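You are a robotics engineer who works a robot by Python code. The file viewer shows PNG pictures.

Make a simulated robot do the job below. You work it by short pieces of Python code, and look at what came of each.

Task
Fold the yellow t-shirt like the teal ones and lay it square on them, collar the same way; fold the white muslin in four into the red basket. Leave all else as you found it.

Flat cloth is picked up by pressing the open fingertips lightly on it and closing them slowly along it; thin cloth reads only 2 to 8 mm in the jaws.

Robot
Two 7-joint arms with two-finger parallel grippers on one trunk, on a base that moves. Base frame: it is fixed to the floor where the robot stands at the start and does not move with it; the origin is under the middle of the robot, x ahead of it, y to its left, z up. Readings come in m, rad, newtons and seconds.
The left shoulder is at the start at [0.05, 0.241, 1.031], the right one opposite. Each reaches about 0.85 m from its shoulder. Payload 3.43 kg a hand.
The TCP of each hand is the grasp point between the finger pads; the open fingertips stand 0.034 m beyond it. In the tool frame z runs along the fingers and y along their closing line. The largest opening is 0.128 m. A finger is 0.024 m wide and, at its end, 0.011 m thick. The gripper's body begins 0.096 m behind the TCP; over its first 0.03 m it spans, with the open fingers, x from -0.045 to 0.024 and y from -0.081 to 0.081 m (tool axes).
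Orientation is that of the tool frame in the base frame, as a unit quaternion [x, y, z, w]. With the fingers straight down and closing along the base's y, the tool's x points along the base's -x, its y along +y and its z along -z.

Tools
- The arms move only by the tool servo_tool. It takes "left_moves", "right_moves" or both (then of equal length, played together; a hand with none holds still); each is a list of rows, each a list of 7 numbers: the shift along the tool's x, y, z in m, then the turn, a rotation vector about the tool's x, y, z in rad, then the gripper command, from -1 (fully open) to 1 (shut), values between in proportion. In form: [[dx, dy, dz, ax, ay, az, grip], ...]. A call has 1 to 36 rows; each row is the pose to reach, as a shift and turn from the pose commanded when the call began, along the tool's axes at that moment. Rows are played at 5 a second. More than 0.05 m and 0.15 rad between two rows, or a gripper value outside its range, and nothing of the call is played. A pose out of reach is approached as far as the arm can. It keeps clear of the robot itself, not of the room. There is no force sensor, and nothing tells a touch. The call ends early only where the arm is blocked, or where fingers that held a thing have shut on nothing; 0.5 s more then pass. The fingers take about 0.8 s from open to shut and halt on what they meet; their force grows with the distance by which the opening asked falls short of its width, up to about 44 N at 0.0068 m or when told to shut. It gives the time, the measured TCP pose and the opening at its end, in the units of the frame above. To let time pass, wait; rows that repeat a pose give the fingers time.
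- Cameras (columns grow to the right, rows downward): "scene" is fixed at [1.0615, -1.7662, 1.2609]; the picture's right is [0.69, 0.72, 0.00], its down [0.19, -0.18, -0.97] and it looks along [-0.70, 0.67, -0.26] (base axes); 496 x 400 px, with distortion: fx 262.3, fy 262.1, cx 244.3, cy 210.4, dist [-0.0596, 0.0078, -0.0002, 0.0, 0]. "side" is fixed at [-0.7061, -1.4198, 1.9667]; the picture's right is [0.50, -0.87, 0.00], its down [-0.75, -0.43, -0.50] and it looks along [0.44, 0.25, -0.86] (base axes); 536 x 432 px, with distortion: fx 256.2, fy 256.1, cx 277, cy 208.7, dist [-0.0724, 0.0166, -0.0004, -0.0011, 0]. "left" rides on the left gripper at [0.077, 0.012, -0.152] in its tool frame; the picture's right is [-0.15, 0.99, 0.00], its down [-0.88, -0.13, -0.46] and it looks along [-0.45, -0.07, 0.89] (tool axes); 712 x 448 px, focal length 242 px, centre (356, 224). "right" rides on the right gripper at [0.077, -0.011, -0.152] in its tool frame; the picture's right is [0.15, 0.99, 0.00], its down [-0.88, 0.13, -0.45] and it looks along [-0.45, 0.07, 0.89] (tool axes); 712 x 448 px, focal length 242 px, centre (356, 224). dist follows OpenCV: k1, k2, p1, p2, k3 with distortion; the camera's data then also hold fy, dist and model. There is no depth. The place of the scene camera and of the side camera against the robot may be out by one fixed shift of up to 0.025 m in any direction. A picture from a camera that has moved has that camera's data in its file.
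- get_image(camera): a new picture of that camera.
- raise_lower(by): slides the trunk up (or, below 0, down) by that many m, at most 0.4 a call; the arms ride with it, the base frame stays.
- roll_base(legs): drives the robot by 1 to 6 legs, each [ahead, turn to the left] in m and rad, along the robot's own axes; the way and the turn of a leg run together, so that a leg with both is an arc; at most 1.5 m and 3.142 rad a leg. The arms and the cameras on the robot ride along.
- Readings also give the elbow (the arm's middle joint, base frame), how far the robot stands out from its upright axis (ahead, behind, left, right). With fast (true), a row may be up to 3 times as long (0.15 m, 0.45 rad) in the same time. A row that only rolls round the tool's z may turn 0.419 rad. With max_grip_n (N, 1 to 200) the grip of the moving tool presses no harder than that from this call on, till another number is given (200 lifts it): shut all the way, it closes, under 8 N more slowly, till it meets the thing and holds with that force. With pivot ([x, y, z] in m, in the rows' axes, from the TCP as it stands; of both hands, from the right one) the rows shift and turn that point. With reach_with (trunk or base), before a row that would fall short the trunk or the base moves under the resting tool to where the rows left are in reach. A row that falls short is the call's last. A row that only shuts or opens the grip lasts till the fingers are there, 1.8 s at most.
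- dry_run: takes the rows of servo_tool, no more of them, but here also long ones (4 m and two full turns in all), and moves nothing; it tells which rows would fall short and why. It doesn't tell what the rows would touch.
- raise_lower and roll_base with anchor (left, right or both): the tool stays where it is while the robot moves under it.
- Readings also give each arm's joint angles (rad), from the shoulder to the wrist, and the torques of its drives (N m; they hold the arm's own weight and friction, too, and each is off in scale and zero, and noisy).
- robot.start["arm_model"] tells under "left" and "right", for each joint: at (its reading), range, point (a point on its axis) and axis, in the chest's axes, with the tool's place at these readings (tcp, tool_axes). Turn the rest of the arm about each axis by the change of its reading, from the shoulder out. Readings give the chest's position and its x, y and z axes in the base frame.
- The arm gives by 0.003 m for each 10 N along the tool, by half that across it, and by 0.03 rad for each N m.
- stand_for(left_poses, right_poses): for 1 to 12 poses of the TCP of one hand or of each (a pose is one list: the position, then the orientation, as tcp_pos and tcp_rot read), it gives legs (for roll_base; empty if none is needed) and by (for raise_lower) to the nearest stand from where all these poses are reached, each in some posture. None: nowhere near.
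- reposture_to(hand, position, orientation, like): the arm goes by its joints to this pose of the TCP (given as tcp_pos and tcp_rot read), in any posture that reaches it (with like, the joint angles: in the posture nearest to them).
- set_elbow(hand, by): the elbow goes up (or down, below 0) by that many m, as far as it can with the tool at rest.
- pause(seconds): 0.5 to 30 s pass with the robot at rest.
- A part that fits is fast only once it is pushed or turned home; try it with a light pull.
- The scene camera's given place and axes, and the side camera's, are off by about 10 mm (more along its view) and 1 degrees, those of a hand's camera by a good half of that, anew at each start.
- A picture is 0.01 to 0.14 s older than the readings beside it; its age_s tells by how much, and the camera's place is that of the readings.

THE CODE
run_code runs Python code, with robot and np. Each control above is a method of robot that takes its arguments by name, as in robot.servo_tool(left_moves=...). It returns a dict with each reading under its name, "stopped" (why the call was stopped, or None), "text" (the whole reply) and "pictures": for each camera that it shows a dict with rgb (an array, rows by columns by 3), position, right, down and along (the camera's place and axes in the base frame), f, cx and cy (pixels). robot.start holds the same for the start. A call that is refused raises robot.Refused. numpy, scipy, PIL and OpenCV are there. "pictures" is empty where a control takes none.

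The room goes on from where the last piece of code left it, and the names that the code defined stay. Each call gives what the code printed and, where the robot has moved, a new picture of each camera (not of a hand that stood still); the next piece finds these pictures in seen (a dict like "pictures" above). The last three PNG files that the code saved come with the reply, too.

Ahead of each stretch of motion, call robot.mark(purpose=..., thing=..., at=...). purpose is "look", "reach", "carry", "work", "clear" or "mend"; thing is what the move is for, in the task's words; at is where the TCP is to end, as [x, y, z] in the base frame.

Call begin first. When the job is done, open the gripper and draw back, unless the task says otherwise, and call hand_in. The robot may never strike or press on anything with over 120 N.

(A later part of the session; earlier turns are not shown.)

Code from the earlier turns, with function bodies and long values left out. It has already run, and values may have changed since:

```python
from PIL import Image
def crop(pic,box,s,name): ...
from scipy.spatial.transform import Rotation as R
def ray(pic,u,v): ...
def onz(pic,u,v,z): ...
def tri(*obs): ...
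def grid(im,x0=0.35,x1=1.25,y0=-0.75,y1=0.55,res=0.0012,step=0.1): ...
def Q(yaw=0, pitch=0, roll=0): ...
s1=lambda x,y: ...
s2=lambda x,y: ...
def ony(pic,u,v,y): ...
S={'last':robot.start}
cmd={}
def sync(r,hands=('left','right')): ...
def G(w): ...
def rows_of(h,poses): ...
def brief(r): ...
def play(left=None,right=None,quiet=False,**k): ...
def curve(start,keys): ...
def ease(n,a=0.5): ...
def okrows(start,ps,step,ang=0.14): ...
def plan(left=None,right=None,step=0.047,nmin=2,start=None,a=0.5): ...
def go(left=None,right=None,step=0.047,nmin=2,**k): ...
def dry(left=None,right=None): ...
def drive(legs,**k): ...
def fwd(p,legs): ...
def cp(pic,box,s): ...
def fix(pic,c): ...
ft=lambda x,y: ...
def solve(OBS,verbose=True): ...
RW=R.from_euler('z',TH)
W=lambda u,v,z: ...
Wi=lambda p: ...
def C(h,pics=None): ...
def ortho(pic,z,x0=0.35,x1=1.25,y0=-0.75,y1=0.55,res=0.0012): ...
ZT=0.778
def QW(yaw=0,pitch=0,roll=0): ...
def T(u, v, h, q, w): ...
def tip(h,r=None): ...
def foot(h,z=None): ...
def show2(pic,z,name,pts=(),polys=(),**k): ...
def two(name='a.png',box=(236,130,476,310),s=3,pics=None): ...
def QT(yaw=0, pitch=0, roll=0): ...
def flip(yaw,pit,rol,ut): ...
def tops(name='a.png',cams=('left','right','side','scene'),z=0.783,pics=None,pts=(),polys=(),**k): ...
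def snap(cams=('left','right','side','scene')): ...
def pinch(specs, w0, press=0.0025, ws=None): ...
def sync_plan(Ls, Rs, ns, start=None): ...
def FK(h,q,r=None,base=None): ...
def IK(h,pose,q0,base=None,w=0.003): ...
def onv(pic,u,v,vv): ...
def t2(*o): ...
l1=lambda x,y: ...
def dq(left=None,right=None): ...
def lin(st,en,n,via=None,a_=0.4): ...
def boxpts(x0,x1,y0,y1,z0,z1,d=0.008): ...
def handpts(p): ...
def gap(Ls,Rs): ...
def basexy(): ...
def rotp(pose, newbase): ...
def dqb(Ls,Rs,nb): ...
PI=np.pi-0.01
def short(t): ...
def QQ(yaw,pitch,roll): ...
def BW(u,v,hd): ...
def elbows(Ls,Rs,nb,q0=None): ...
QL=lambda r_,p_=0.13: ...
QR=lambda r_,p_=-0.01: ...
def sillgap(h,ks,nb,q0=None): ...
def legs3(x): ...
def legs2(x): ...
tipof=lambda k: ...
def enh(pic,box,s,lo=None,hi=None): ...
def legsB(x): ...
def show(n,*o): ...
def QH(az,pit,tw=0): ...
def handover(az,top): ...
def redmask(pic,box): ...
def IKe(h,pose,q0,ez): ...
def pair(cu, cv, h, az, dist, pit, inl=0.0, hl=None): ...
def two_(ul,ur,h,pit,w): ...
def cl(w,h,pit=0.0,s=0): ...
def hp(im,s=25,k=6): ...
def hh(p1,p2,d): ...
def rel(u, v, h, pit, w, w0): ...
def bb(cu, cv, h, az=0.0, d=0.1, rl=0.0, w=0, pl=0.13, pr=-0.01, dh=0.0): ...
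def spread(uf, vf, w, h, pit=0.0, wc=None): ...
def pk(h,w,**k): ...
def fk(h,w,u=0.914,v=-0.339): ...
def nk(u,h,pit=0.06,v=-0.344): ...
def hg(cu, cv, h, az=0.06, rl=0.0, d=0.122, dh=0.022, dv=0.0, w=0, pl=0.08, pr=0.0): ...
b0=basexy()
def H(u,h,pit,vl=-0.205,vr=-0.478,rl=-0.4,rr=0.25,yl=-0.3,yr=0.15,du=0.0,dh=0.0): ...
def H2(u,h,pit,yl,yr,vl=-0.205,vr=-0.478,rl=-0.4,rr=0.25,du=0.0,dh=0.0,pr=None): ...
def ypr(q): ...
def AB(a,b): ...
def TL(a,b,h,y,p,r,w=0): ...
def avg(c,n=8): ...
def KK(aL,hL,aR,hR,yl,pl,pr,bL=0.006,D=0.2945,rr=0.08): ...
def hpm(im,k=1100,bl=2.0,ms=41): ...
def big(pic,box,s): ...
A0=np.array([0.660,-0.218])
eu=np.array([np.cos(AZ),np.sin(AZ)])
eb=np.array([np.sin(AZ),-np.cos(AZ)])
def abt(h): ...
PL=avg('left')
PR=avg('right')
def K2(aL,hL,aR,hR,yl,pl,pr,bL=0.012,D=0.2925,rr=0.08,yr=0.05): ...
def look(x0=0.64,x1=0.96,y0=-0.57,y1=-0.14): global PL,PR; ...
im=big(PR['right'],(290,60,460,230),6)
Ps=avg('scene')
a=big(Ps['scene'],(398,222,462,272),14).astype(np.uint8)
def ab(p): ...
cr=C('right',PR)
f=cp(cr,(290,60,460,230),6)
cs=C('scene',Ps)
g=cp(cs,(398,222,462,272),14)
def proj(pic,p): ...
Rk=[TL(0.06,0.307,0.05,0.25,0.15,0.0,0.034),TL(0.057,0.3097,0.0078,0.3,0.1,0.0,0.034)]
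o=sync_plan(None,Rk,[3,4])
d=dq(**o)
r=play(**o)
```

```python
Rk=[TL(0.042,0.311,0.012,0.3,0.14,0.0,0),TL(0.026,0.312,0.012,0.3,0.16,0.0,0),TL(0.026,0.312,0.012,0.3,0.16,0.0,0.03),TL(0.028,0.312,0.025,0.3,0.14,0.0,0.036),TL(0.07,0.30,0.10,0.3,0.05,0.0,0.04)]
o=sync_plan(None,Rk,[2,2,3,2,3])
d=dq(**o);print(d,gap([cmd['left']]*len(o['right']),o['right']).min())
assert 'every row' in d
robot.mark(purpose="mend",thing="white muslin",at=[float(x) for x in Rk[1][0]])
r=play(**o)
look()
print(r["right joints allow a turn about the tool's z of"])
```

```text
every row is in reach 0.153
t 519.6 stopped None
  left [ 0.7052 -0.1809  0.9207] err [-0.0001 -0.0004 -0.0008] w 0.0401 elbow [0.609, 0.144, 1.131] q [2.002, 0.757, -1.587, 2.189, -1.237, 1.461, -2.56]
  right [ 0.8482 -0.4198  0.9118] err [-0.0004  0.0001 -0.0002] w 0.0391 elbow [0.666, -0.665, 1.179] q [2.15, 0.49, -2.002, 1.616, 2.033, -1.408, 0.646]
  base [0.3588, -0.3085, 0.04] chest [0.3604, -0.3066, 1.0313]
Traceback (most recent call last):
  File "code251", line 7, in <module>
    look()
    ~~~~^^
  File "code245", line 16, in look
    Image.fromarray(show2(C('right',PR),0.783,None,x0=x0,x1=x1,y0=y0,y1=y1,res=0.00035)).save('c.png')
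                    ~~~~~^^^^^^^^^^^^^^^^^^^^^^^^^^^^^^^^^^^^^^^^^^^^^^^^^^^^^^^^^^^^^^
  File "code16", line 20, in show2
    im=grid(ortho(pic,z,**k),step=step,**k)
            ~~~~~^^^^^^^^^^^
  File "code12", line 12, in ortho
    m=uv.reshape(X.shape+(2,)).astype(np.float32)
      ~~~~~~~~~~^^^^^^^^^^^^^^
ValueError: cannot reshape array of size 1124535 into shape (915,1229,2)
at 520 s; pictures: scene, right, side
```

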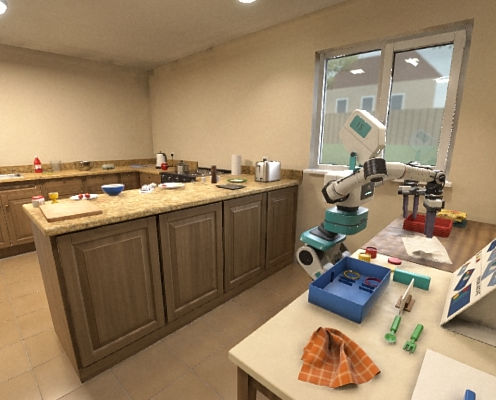

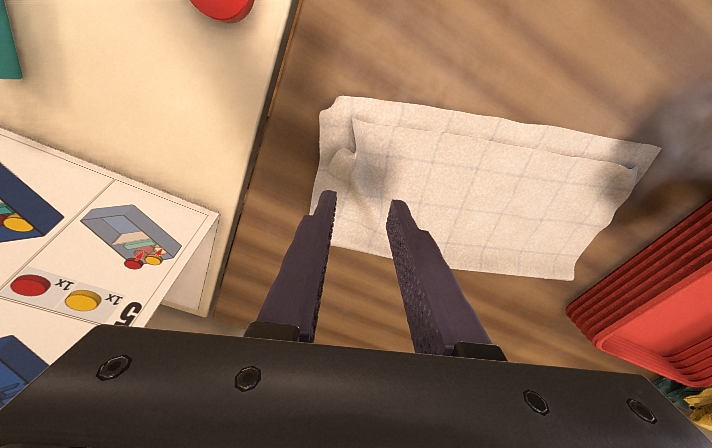

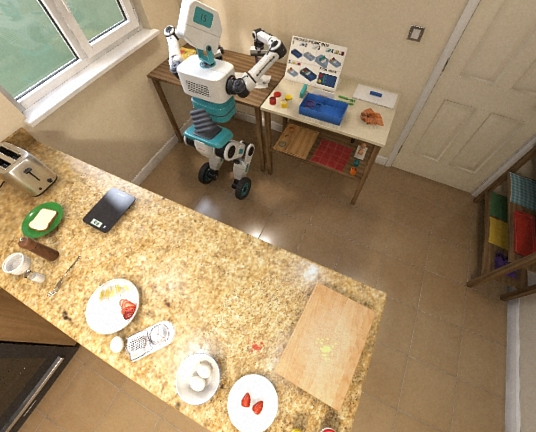

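```python
import linecache
s=''.join(linecache.cache['code2'][2]);i=s.index('def proj');j=s.index('np.set_printoptions',i);exec(s[i:j])
look()
im=big(PR['right'],(300,80,460,260),5)
Image.fromarray(np.hstack([np.clip((im-60)*1.45,0,255).astype(np.uint8),np.repeat(hpm(im,1500,3,61)[...,None],3,2)])).save('a.png')
print(S['last']["right joints allow a turn about the tool's z of"])
```

```text
[2.618, -3.665]
at 520 s; pictures: c.png, b.png, a.png
```

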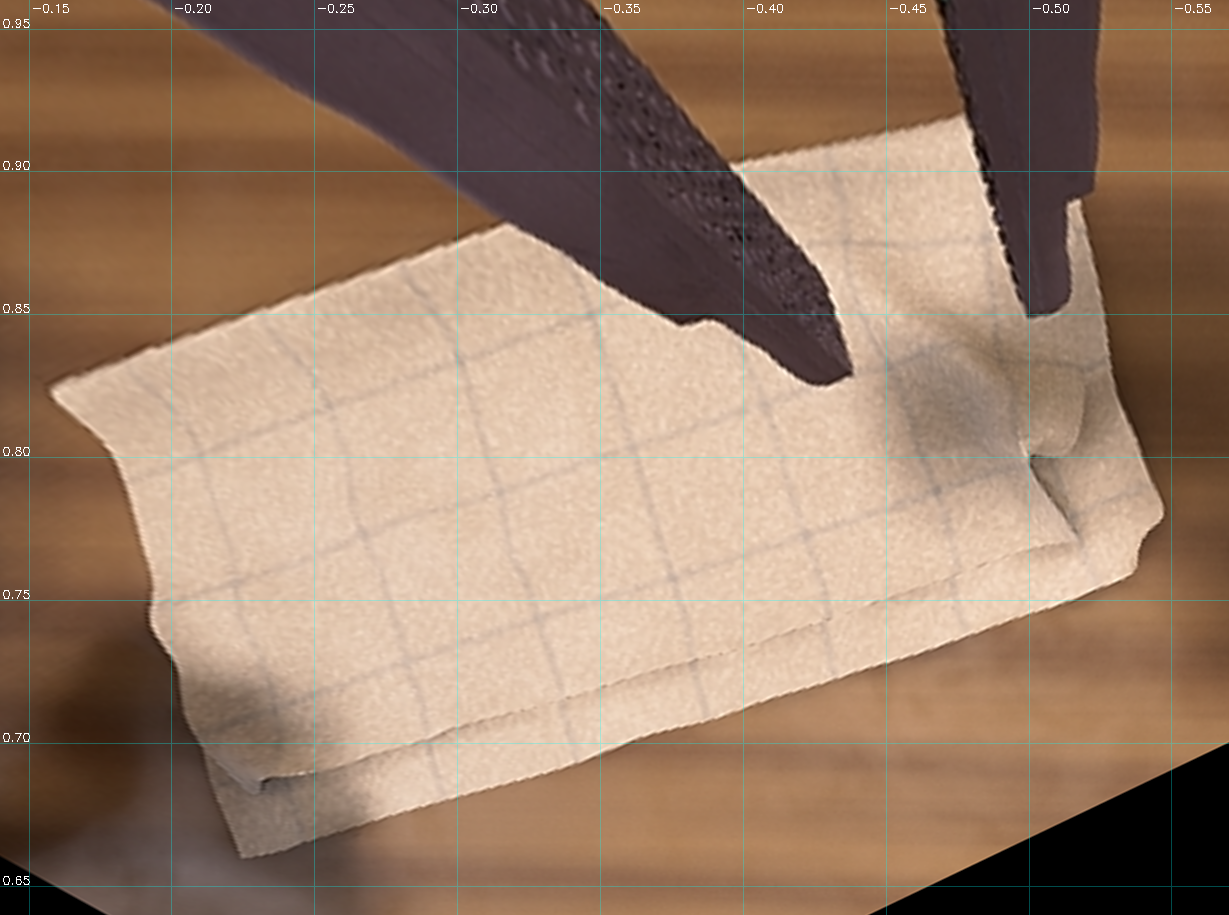

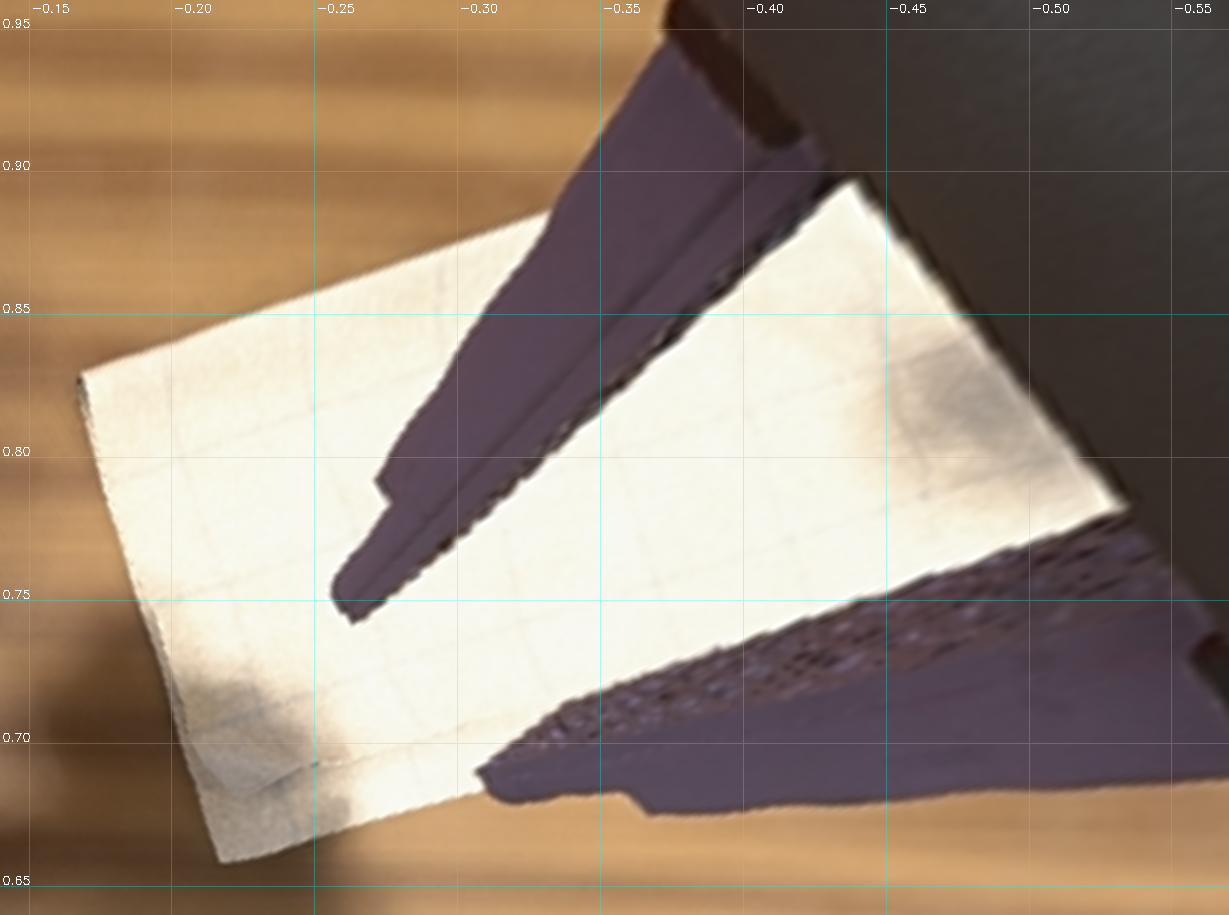

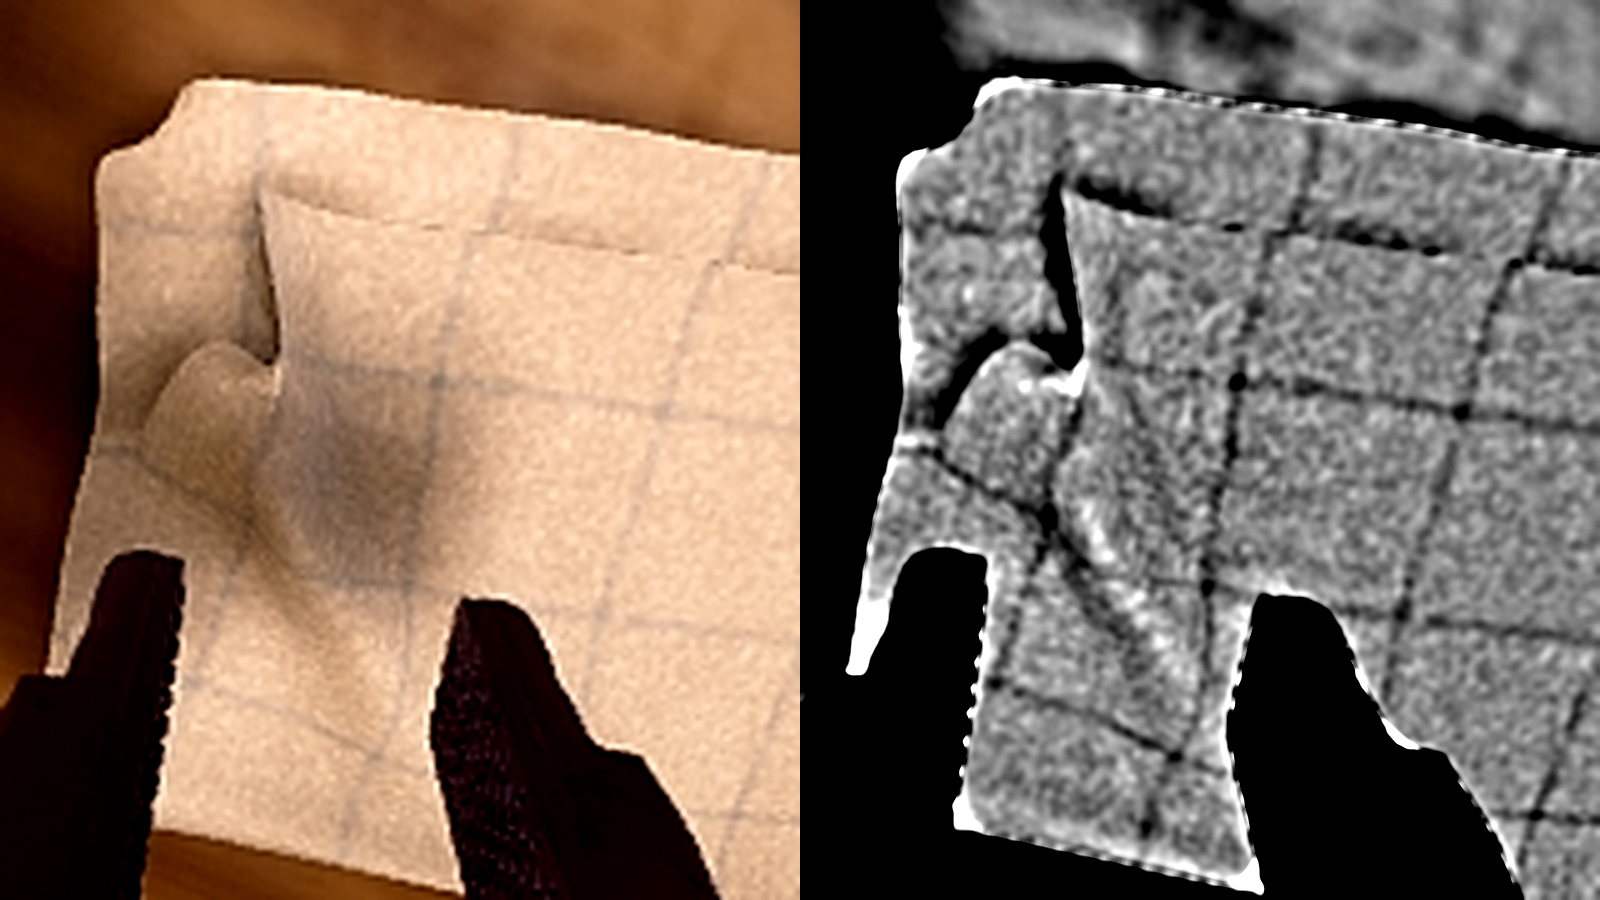

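```python
print(b0)
Image.fromarray(show2(C('left',PL),ZT+0.057,None,x0=0.6,x1=0.95,y0=-0.16,y1=0.18,res=0.0005)).save('a.png')
Image.fromarray(show2(C('left',PL),ZT+0.004,None,x0=0.6,x1=0.95,y0=-0.16,y1=0.18,res=0.0005)).save('b.png')
```

```text
[ 0.3588 -0.3085  0.04  ]
at 520 s; pictures: a.png, b.png
```

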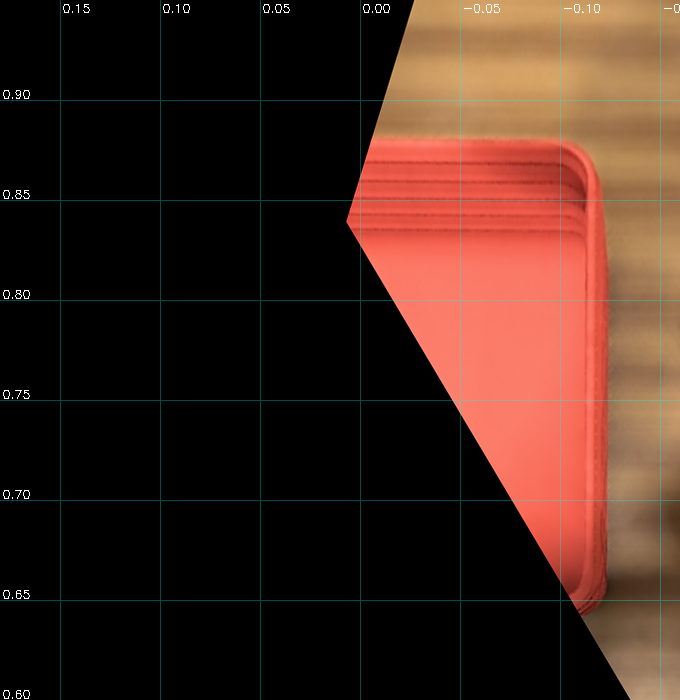

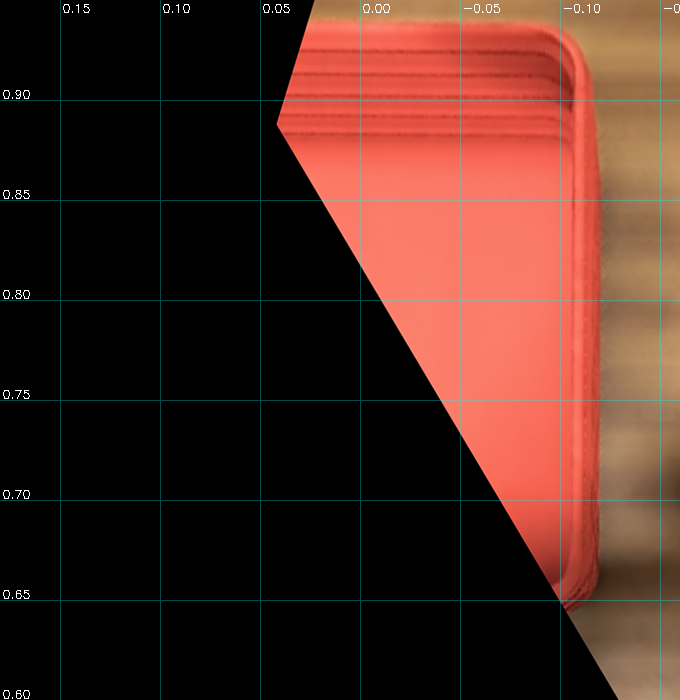

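```python
M0=np.array([0.708,-0.387]);azm=0.29;em=np.array([np.cos(azm),np.sin(azm)])
D2=0.17;cm=M0+em*(0.006+D2/2)
def hh(cu,cv,h,az,rl=0.0,d=D2,w=0,pl=0.02,pr=0.0,dh=0.0,dv=0.0): return hg(cu,cv,h,az,rl,d,dh,dv,w,pl,pr)
pin=hh(*cm,0.0005,azm,w=0.04);ab_=hh(*cm,0.035,azm,w=0.04)
print(cm,[np.round(tipof(p),4) for p in pin])
# approach: the right turns half round on its way to the fold; the left follows
def ZQ(az,yaw,p=0,r=0): return RW*R.from_euler('z',az)*RW.inv()*QT(yaw,p,r)
Rk=[T(0.85,-0.43,0.10,QT(1.3,0.03,0.05),0.04),T(0.87,-0.375,0.085,QT(2.35,0.02,0.03),0.04),T(*tipof(ab_[1])[:2],0.06,ZQ(azm,PI-0.15),0.04),ab_[1]]
Lk=[T(0.688,-0.25,0.11,QT(-0.6,0.08,-0.13),0.04),T(0.685,-0.285,0.10,QT(-0.25,0.05,-0.1),0.04),T(0.70,-0.35,0.075,QT(0.15,0.03,-0.04),0.04),ab_[0]]
o=sync_plan(Lk,Rk,[8,8,8,4])
print(dq(**o));print(gap(o['left'],o['right']))
nb=b0+[0,0,0.7]
for nm,ps in (('pin',pin),):
    print(nm,dq(left=[ab_[0],ps[0]],right=[o['right'][7],o['right'][15],ab_[1],ps[1]][-2:]) if 0 else '')
car=hh(0.765,0.05,0.245,0.0,rl=0.3)
lift=[rotp(p,nb) for p in car];print([np.round(tipof(p),3) for p in lift],[ypr(p[1]) for p in lift])
```

```text
[ 0.7952 -0.361 ] [array([ 0.7137, -0.3853,  0.0005]), array([ 0.8767, -0.3367,  0.0005])]
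every row is in reach
[0.154 0.15  0.147 0.145 0.139 0.131 0.124 0.118 0.111 0.104 0.099 0.094 0.09  0.088 0.087 0.087 0.087 0.086 0.085 0.084 0.084 0.085 0.087 0.088
 0.087 0.085 0.083 0.082]
pin 
[array([ 0.847, -0.263,  0.245]), array([ 0.977, -0.373,  0.245])] [array([-0.68,  0.21,  0.22]), array([2.45, 0.19, 0.23])]
at 520 s; pictures: scene, side
```

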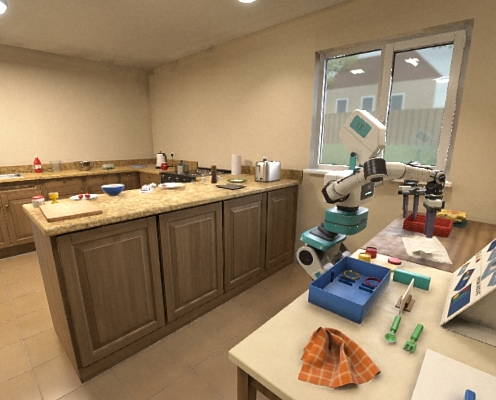

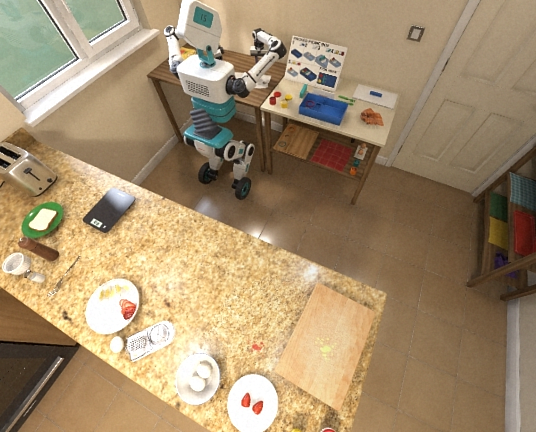

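```python
pre=[(a_,b_) for a_,b_ in zip(o['left'],o['right'])][3::4]+[pin]
def test(turn,rl,az_b=0.0,cu=0.764,pr=0.0,pl=0.02,show=False):
    nb=b0+[0,0,turn]
    seq=[hh(cu,0.06,0.245,az_b,rl=rl,pr=pr,pl=pl),hh(cu,0.08,0.165,az_b,rl=rl,pr=pr,pl=pl),hh(cu,0.0,0.09,az_b,rl=rl,pr=pr,pl=pl),hh(cu,-0.06,0.025,az_b,rl=0.5,pr=pr,pl=pl)]
    sq=[tuple(rotp(p,nb) for p in s) for s in seq]
    mid=[hh(0.80,-0.355,0.10,0.2,rl=0.1),hh(0.83,-0.34,0.2,-0.2,rl=0.25)]
    al=pre+mid+sq
    t=dq(left=[a[0] for a in al],right=[a[1] for a in al])
    return t
for turn in (0.7,0.85,1.0):
    for rl in (0.2,0.35,0.5):
        print(turn,rl,test(turn,rl)[:300])
```

```text
0.7 0.2 right hand would fall short: row 11, 12 (row 11: the arm is stretched; short by 0.044 m and 0.262 rad; another posture of the arm reaches the last pose; with reach_with the robot looks for a place from which the rows are in reach)
0.7 0.35 right hand would fall short: row 11 (row 11: the arm is stretched; short by 0.007 m and 0.035 rad; another posture of the arm reaches the last pose; with reach_with the robot looks for a place from which the rows are in reach)
0.7 0.5 every row is in reach
0.85 0.2 right hand would fall short: row 11 (row 11: the arm is stretched; short by 0.01 m and 0.052 rad; another posture of the arm reaches the last pose; with reach_with the robot looks for a place from which the rows are in reach)
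0.85 0.35 every row is in reach
0.85 0.5 every row is in reach
1.0 0.2 left hand would fall short: row 11, 12, 14 (row 11: joint 7 at its end (1 is at the shoulder); short by 0.018 m and 0.105 rad; no clear posture reaches the last pose from here; it does with the tool turned by [-0.175, -0.14, -0.122] rad about the base axes; with reach_with the robot looks for a plac
1.0 0.35 left hand would fall short: row 11, 12, 14 (row 11: joint 7 at its end (1 is at the shoulder); short by 0.009 m and 0.052 rad; no clear posture reaches the last pose from here; it does with the tool turned by [-0.175, -0.14, -0.122] rad about the base axes; with reach_with the robot looks for a plac
1.0 0.5 left hand would fall short: row 11, 14 (row 11: the arm would meet the robot's body; short by 0.021 m and 0.122 rad; no clear posture reaches the last pose from here; it does with the tool turned by [-0.175, -0.14, -0.122] rad about the base axes; with reach_with the robot looks for a place from whi
at 520 s; pictures: scene, side
```

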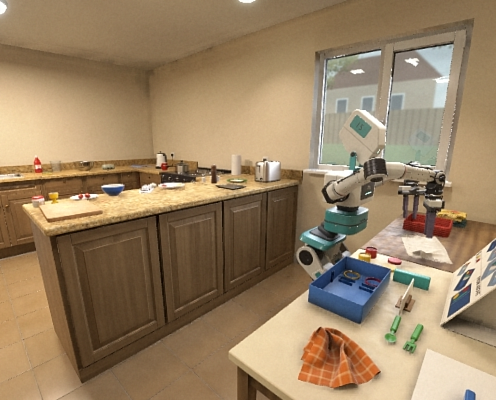

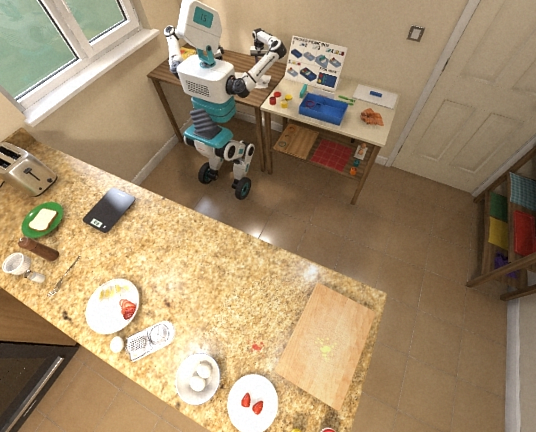

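```python
robot.mark(purpose="reach",thing="white muslin",at=[float(x) for x in pin[0][0]])
r=play(**o)
PL=avg('left');PR=avg('right')
def fpoly(p,w=None):
    w=(1-p[2])*0.064 if w is None else w
    out=[]
    for s in (-1,1):
        out.append([Wi(p[0]+p[1].apply([x,s*y,0.034]))[:2] for x,y in ((-.012,w/2),(.012,w/2),(.012,w/2+.011),(-.012,w/2+.011),(-.012,w/2))])
    return out
k=dict(x0=0.66,x1=0.94,y0=-0.47,y1=-0.25,res=0.00035)
pl_=fpoly(pin[0])+fpoly(pin[1])
a=show2(C('left',PL),0.781,None,polys=pl_,**k);b=show2(C('right',PR),0.783,None,polys=pl_,**k)
Image.fromarray(np.hstack([a,b])).save('a.png')
```

```text
t 525.7 stopped None
  left [ 0.7408 -0.3295  0.8464] err [ 0.0002 -0.     -0.0006] w 0.0401 elbow [0.688, -0.042, 1.147] q [1.97, 0.094, -1.82, 1.7, -1.211, 1.335, -1.304]
  right [ 0.9001 -0.269   0.8465] err [ 0.0001 -0.0008 -0.0005] w 0.0391 elbow [0.725, -0.513, 1.082] q [1.747, 0.002, -1.707, 0.984, 1.794, -1.557, -2.492]
  base [0.3588, -0.3085, 0.04] chest [0.3603, -0.3065, 1.031]
at 526 s; pictures: scene, right, left, side, a.png
```

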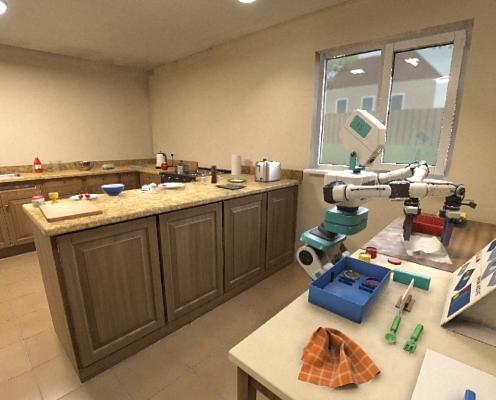

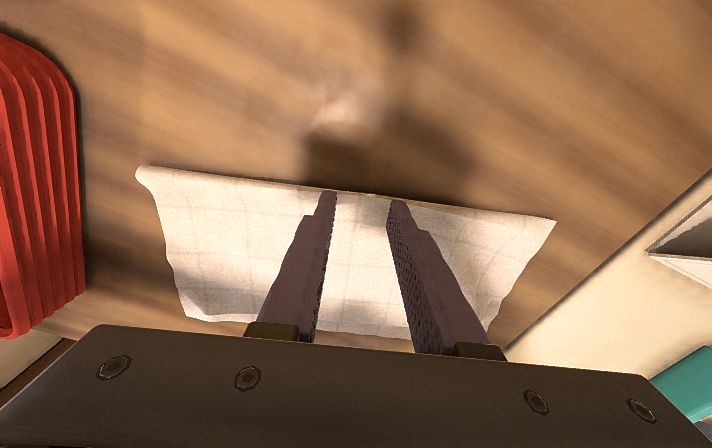

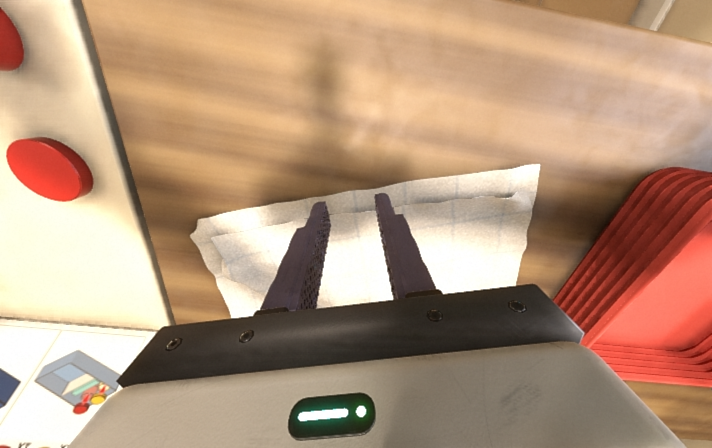

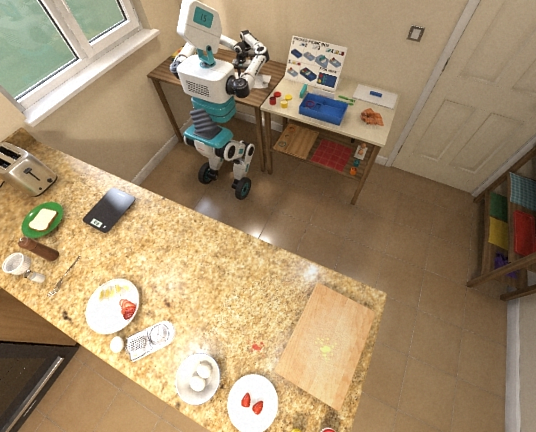

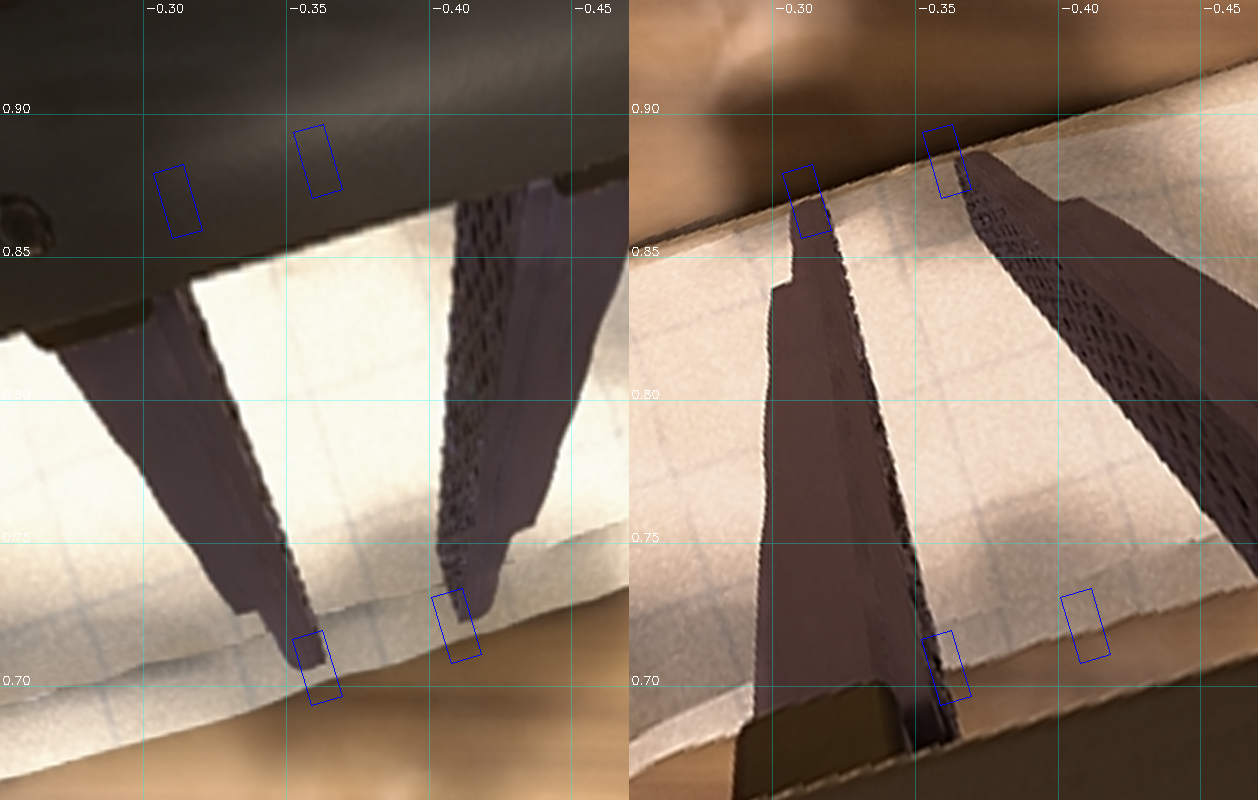

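```python
pL=M0+em*0.0075;pR=np.array([0.875,-0.3352])
def pp(w,hl=0.0005,hr=0.0017): return T(*pL,hl,ZQ(azm,0,0.0),w),T(*pR,hr,ZQ(azm,PI,0.0),w)
k1=pp(0.04,0.012,0.013);k2=pp(0.04)
o=sync_plan([k1[0],k2[0]],[k1[1],k2[1]],[2,2])
for w in (0.04,0.033,0.026,0.019,0.012,0,0):
    a_,b_=pp(w);o['left'].append(a_);o['right'].append(b_)
d=dq(**o);print(d);assert 'every row' in d
robot.mark(purpose="reach",thing="white muslin",at=[float(x) for x in k2[0][0]])
r=play(**o)
print(tip('left'),tip('right'))
PL=avg('left');PR=avg('right')
Image.fromarray(big(PL['left'],(160,130,580,330),4).astype(np.uint8)).save('a.png')
Image.fromarray(big(PR['right'],(120,130,600,350),3).astype(np.uint8)).save('b.png')
Image.fromarray(big(avg('scene')['scene'],(395,215,465,275),12).astype(np.uint8)).save('c.png')
```

```text
every row is in reach
t 534.9 stopped None
  left [ 0.7426 -0.3292  0.8153] err [-0.0001 -0.0005  0.0028] w 0.0021 elbow [0.693, -0.043, 1.132] q [1.925, 0.087, -1.873, 1.696, -1.239, 1.272, -1.307]
  right [ 0.8975 -0.2675  0.8154] err [-0.0007 -0.0006  0.0017] w 0.0017 elbow [0.727, -0.515, 1.071] q [1.714, 0.005, -1.758, 1.016, 1.791, -1.489, -2.47]
  base [0.3588, -0.3085, 0.04] chest [0.3598, -0.3065, 1.0299]
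[ 0.7151 -0.3855  0.0033] [ 0.8744 -0.3357  0.0034]
at 535 s; pictures: scene, right, left, side, a.png, b.png, c.png
```

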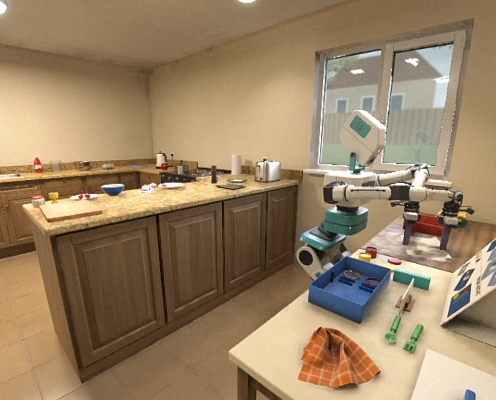

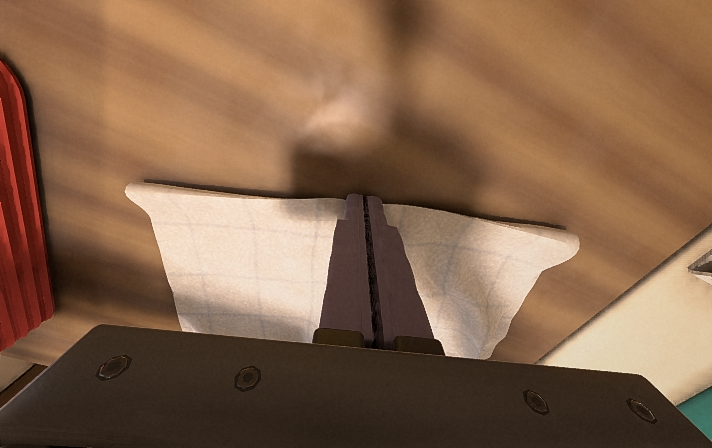

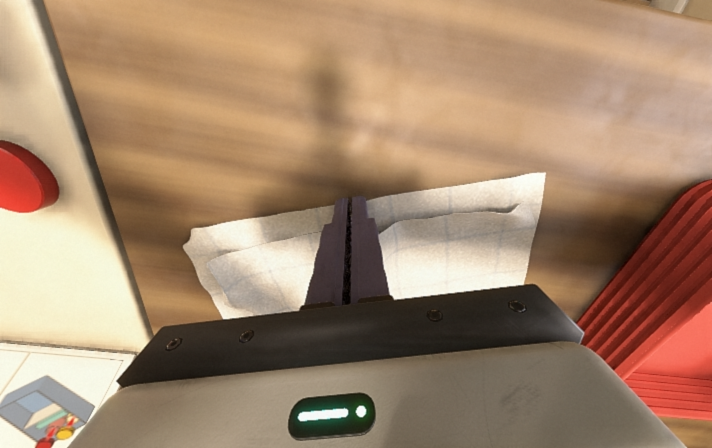

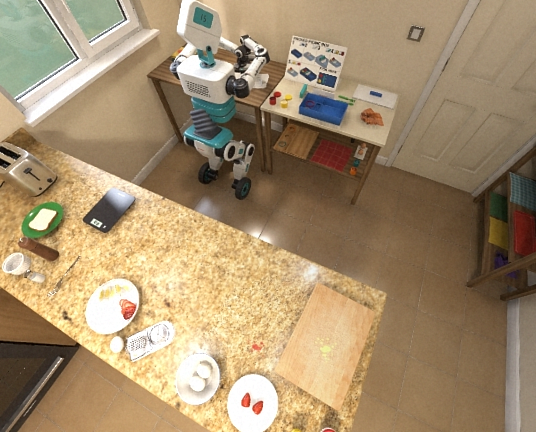

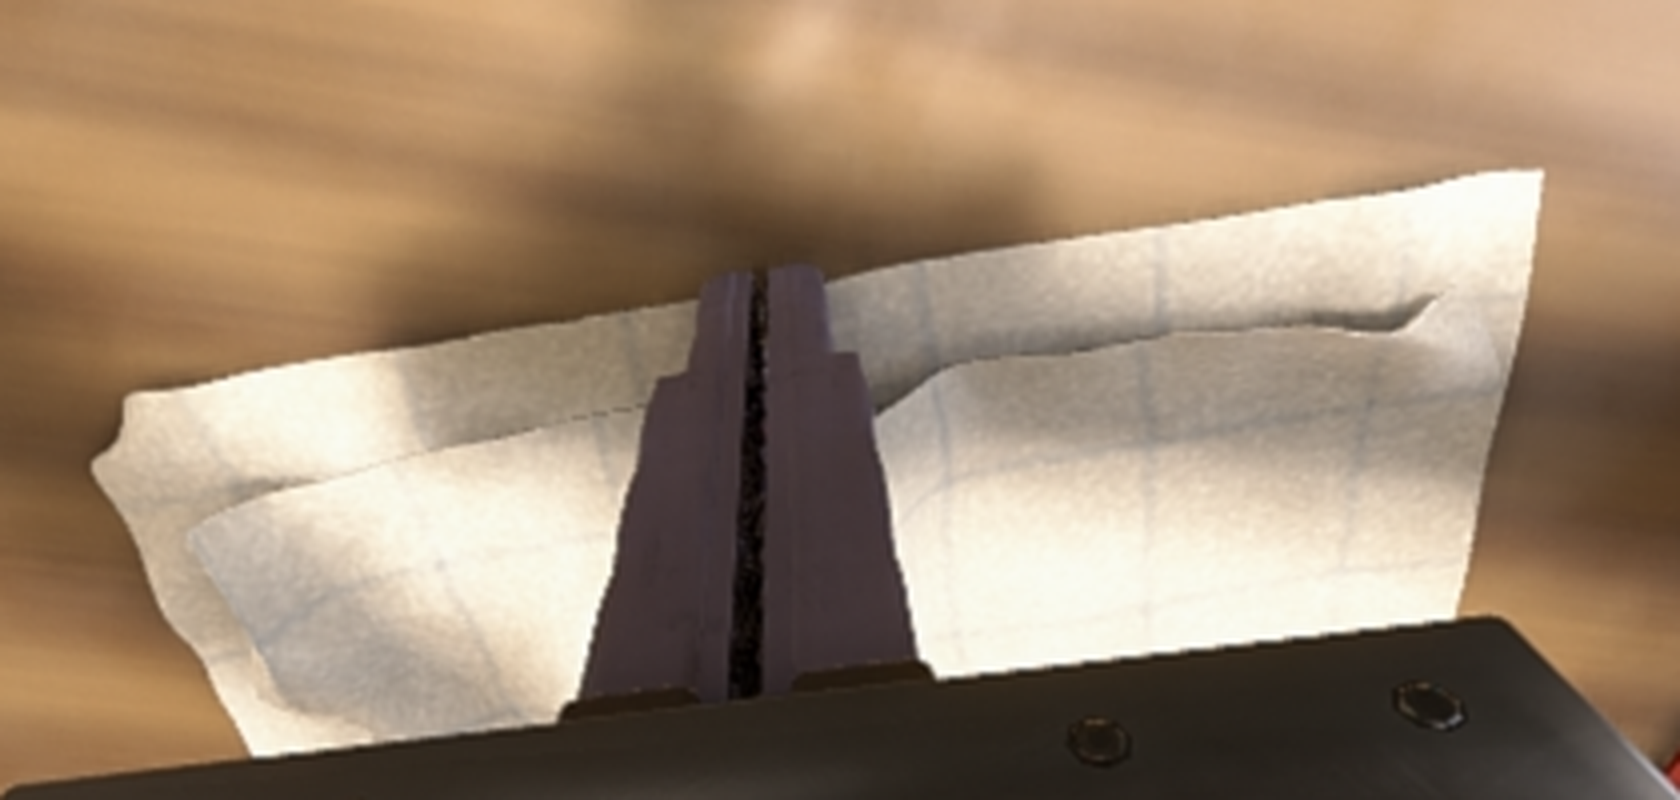

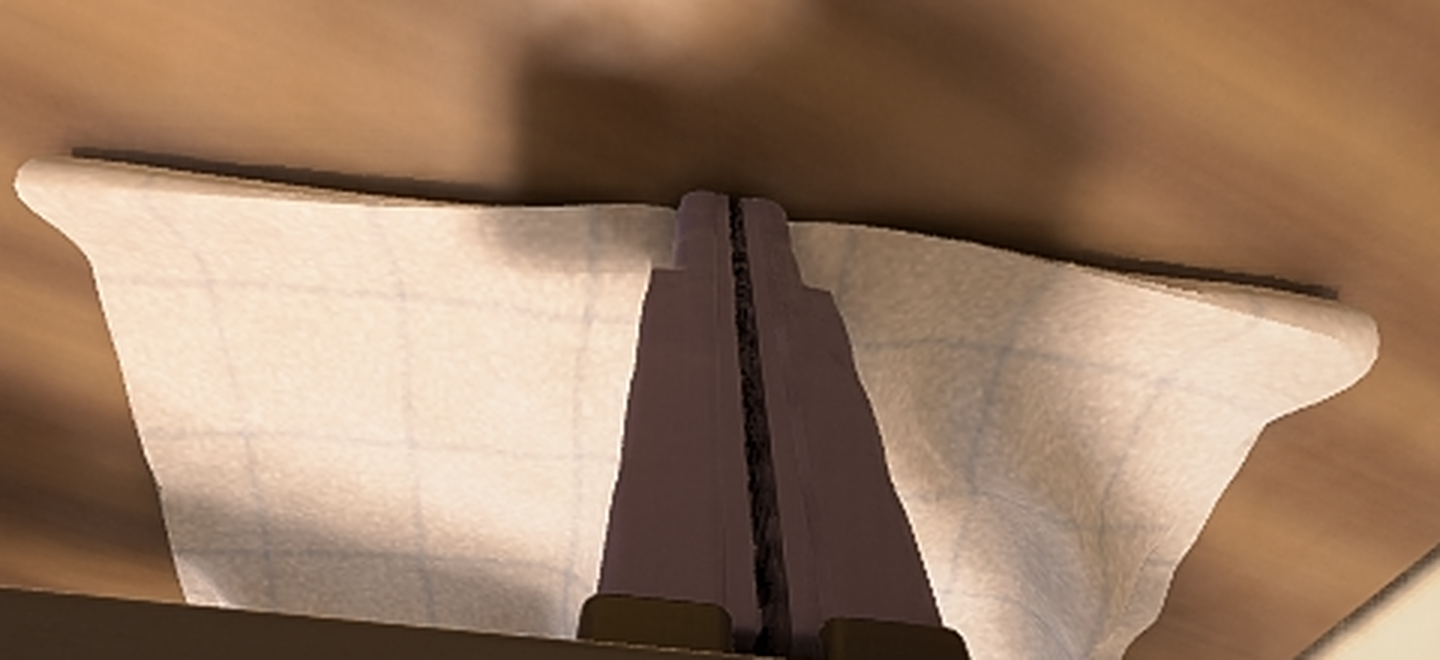

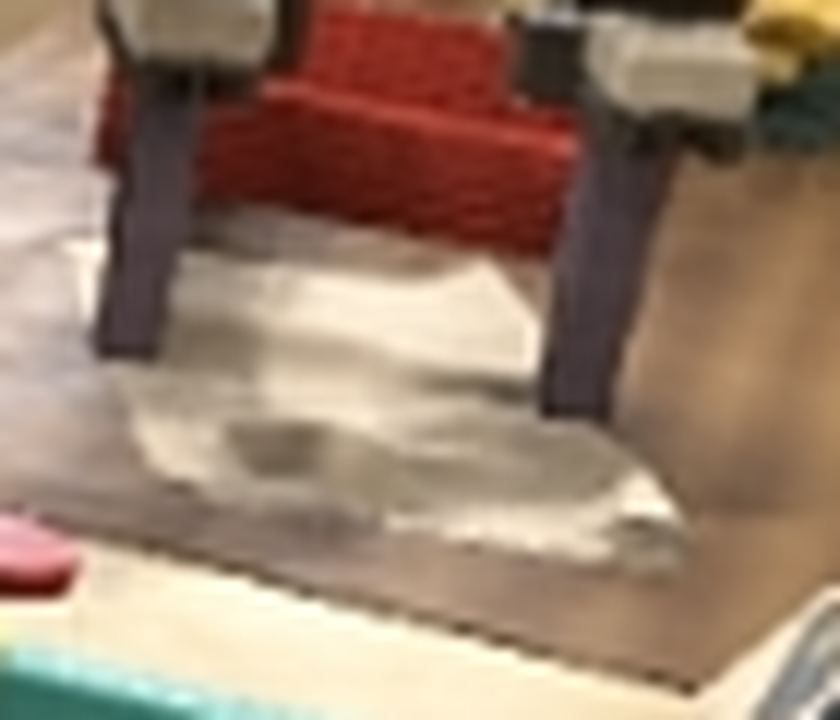

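```python
D2=float(np.linalg.norm(pR-pL));cm=(pL+pR)/2;azm=float(np.arctan2(*(pR-pL)[::-1]));print(D2,cm,azm)
def hh(cu,cv,h,az,rl=0.0,d=None,w=0,pl=0.0,pr=0.0,dh=0.0,dv=0.0): return hg(cu,cv,h,az,rl,D2 if d is None else d,dh,dv,w,pl,pr)
ks=[hh(*cm,0.015,azm),hh(*cm,0.055,azm)]
o=sync_plan([k[0] for k in ks],[k[1] for k in ks],[2,3])
d=dq(**o);print(d);assert 'every row' in d
robot.mark(purpose="work",thing="white muslin",at=[float(x) for x in ks[-1][0][0]])
r=play(**o)
def look2():
    global PL,PR
    PL=avg('left');PR=avg('right')
    Image.fromarray(big(PL['left'],(160,100,580,330),4).astype(np.uint8)).save('a.png')
    Image.fromarray(big(PR['right'],(140,100,600,350),3).astype(np.uint8)).save('b.png')
    Image.fromarray(big(avg('scene')['scene'],(390,200,470,275),11).astype(np.uint8)).save('c.png')
look2()
```

```text
0.16734964658741958 [ 0.7951 -0.36  ] 0.30125219522900387
every row is in reach
t 536.3 stopped None
  left [ 0.7428 -0.3291  0.8669] err [ 0.0001 -0.0004 -0.0001] w 0.0021 elbow [0.684, -0.038, 1.154] q [1.995, 0.108, -1.791, 1.67, -1.159, 1.372, -1.33]
  right [ 0.8978 -0.2674  0.8671] err [-0.0004 -0.0005  0.0001] w 0.0017 elbow [0.723, -0.512, 1.093] q [1.784, -0.002, -1.693, 0.983, 1.815, -1.585, -2.492]
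  base [0.3588, -0.3085, 0.04] chest [0.3604, -0.3066, 1.0298]
at 536 s; pictures: scene, right, left, side, a.png, b.png, c.png
```

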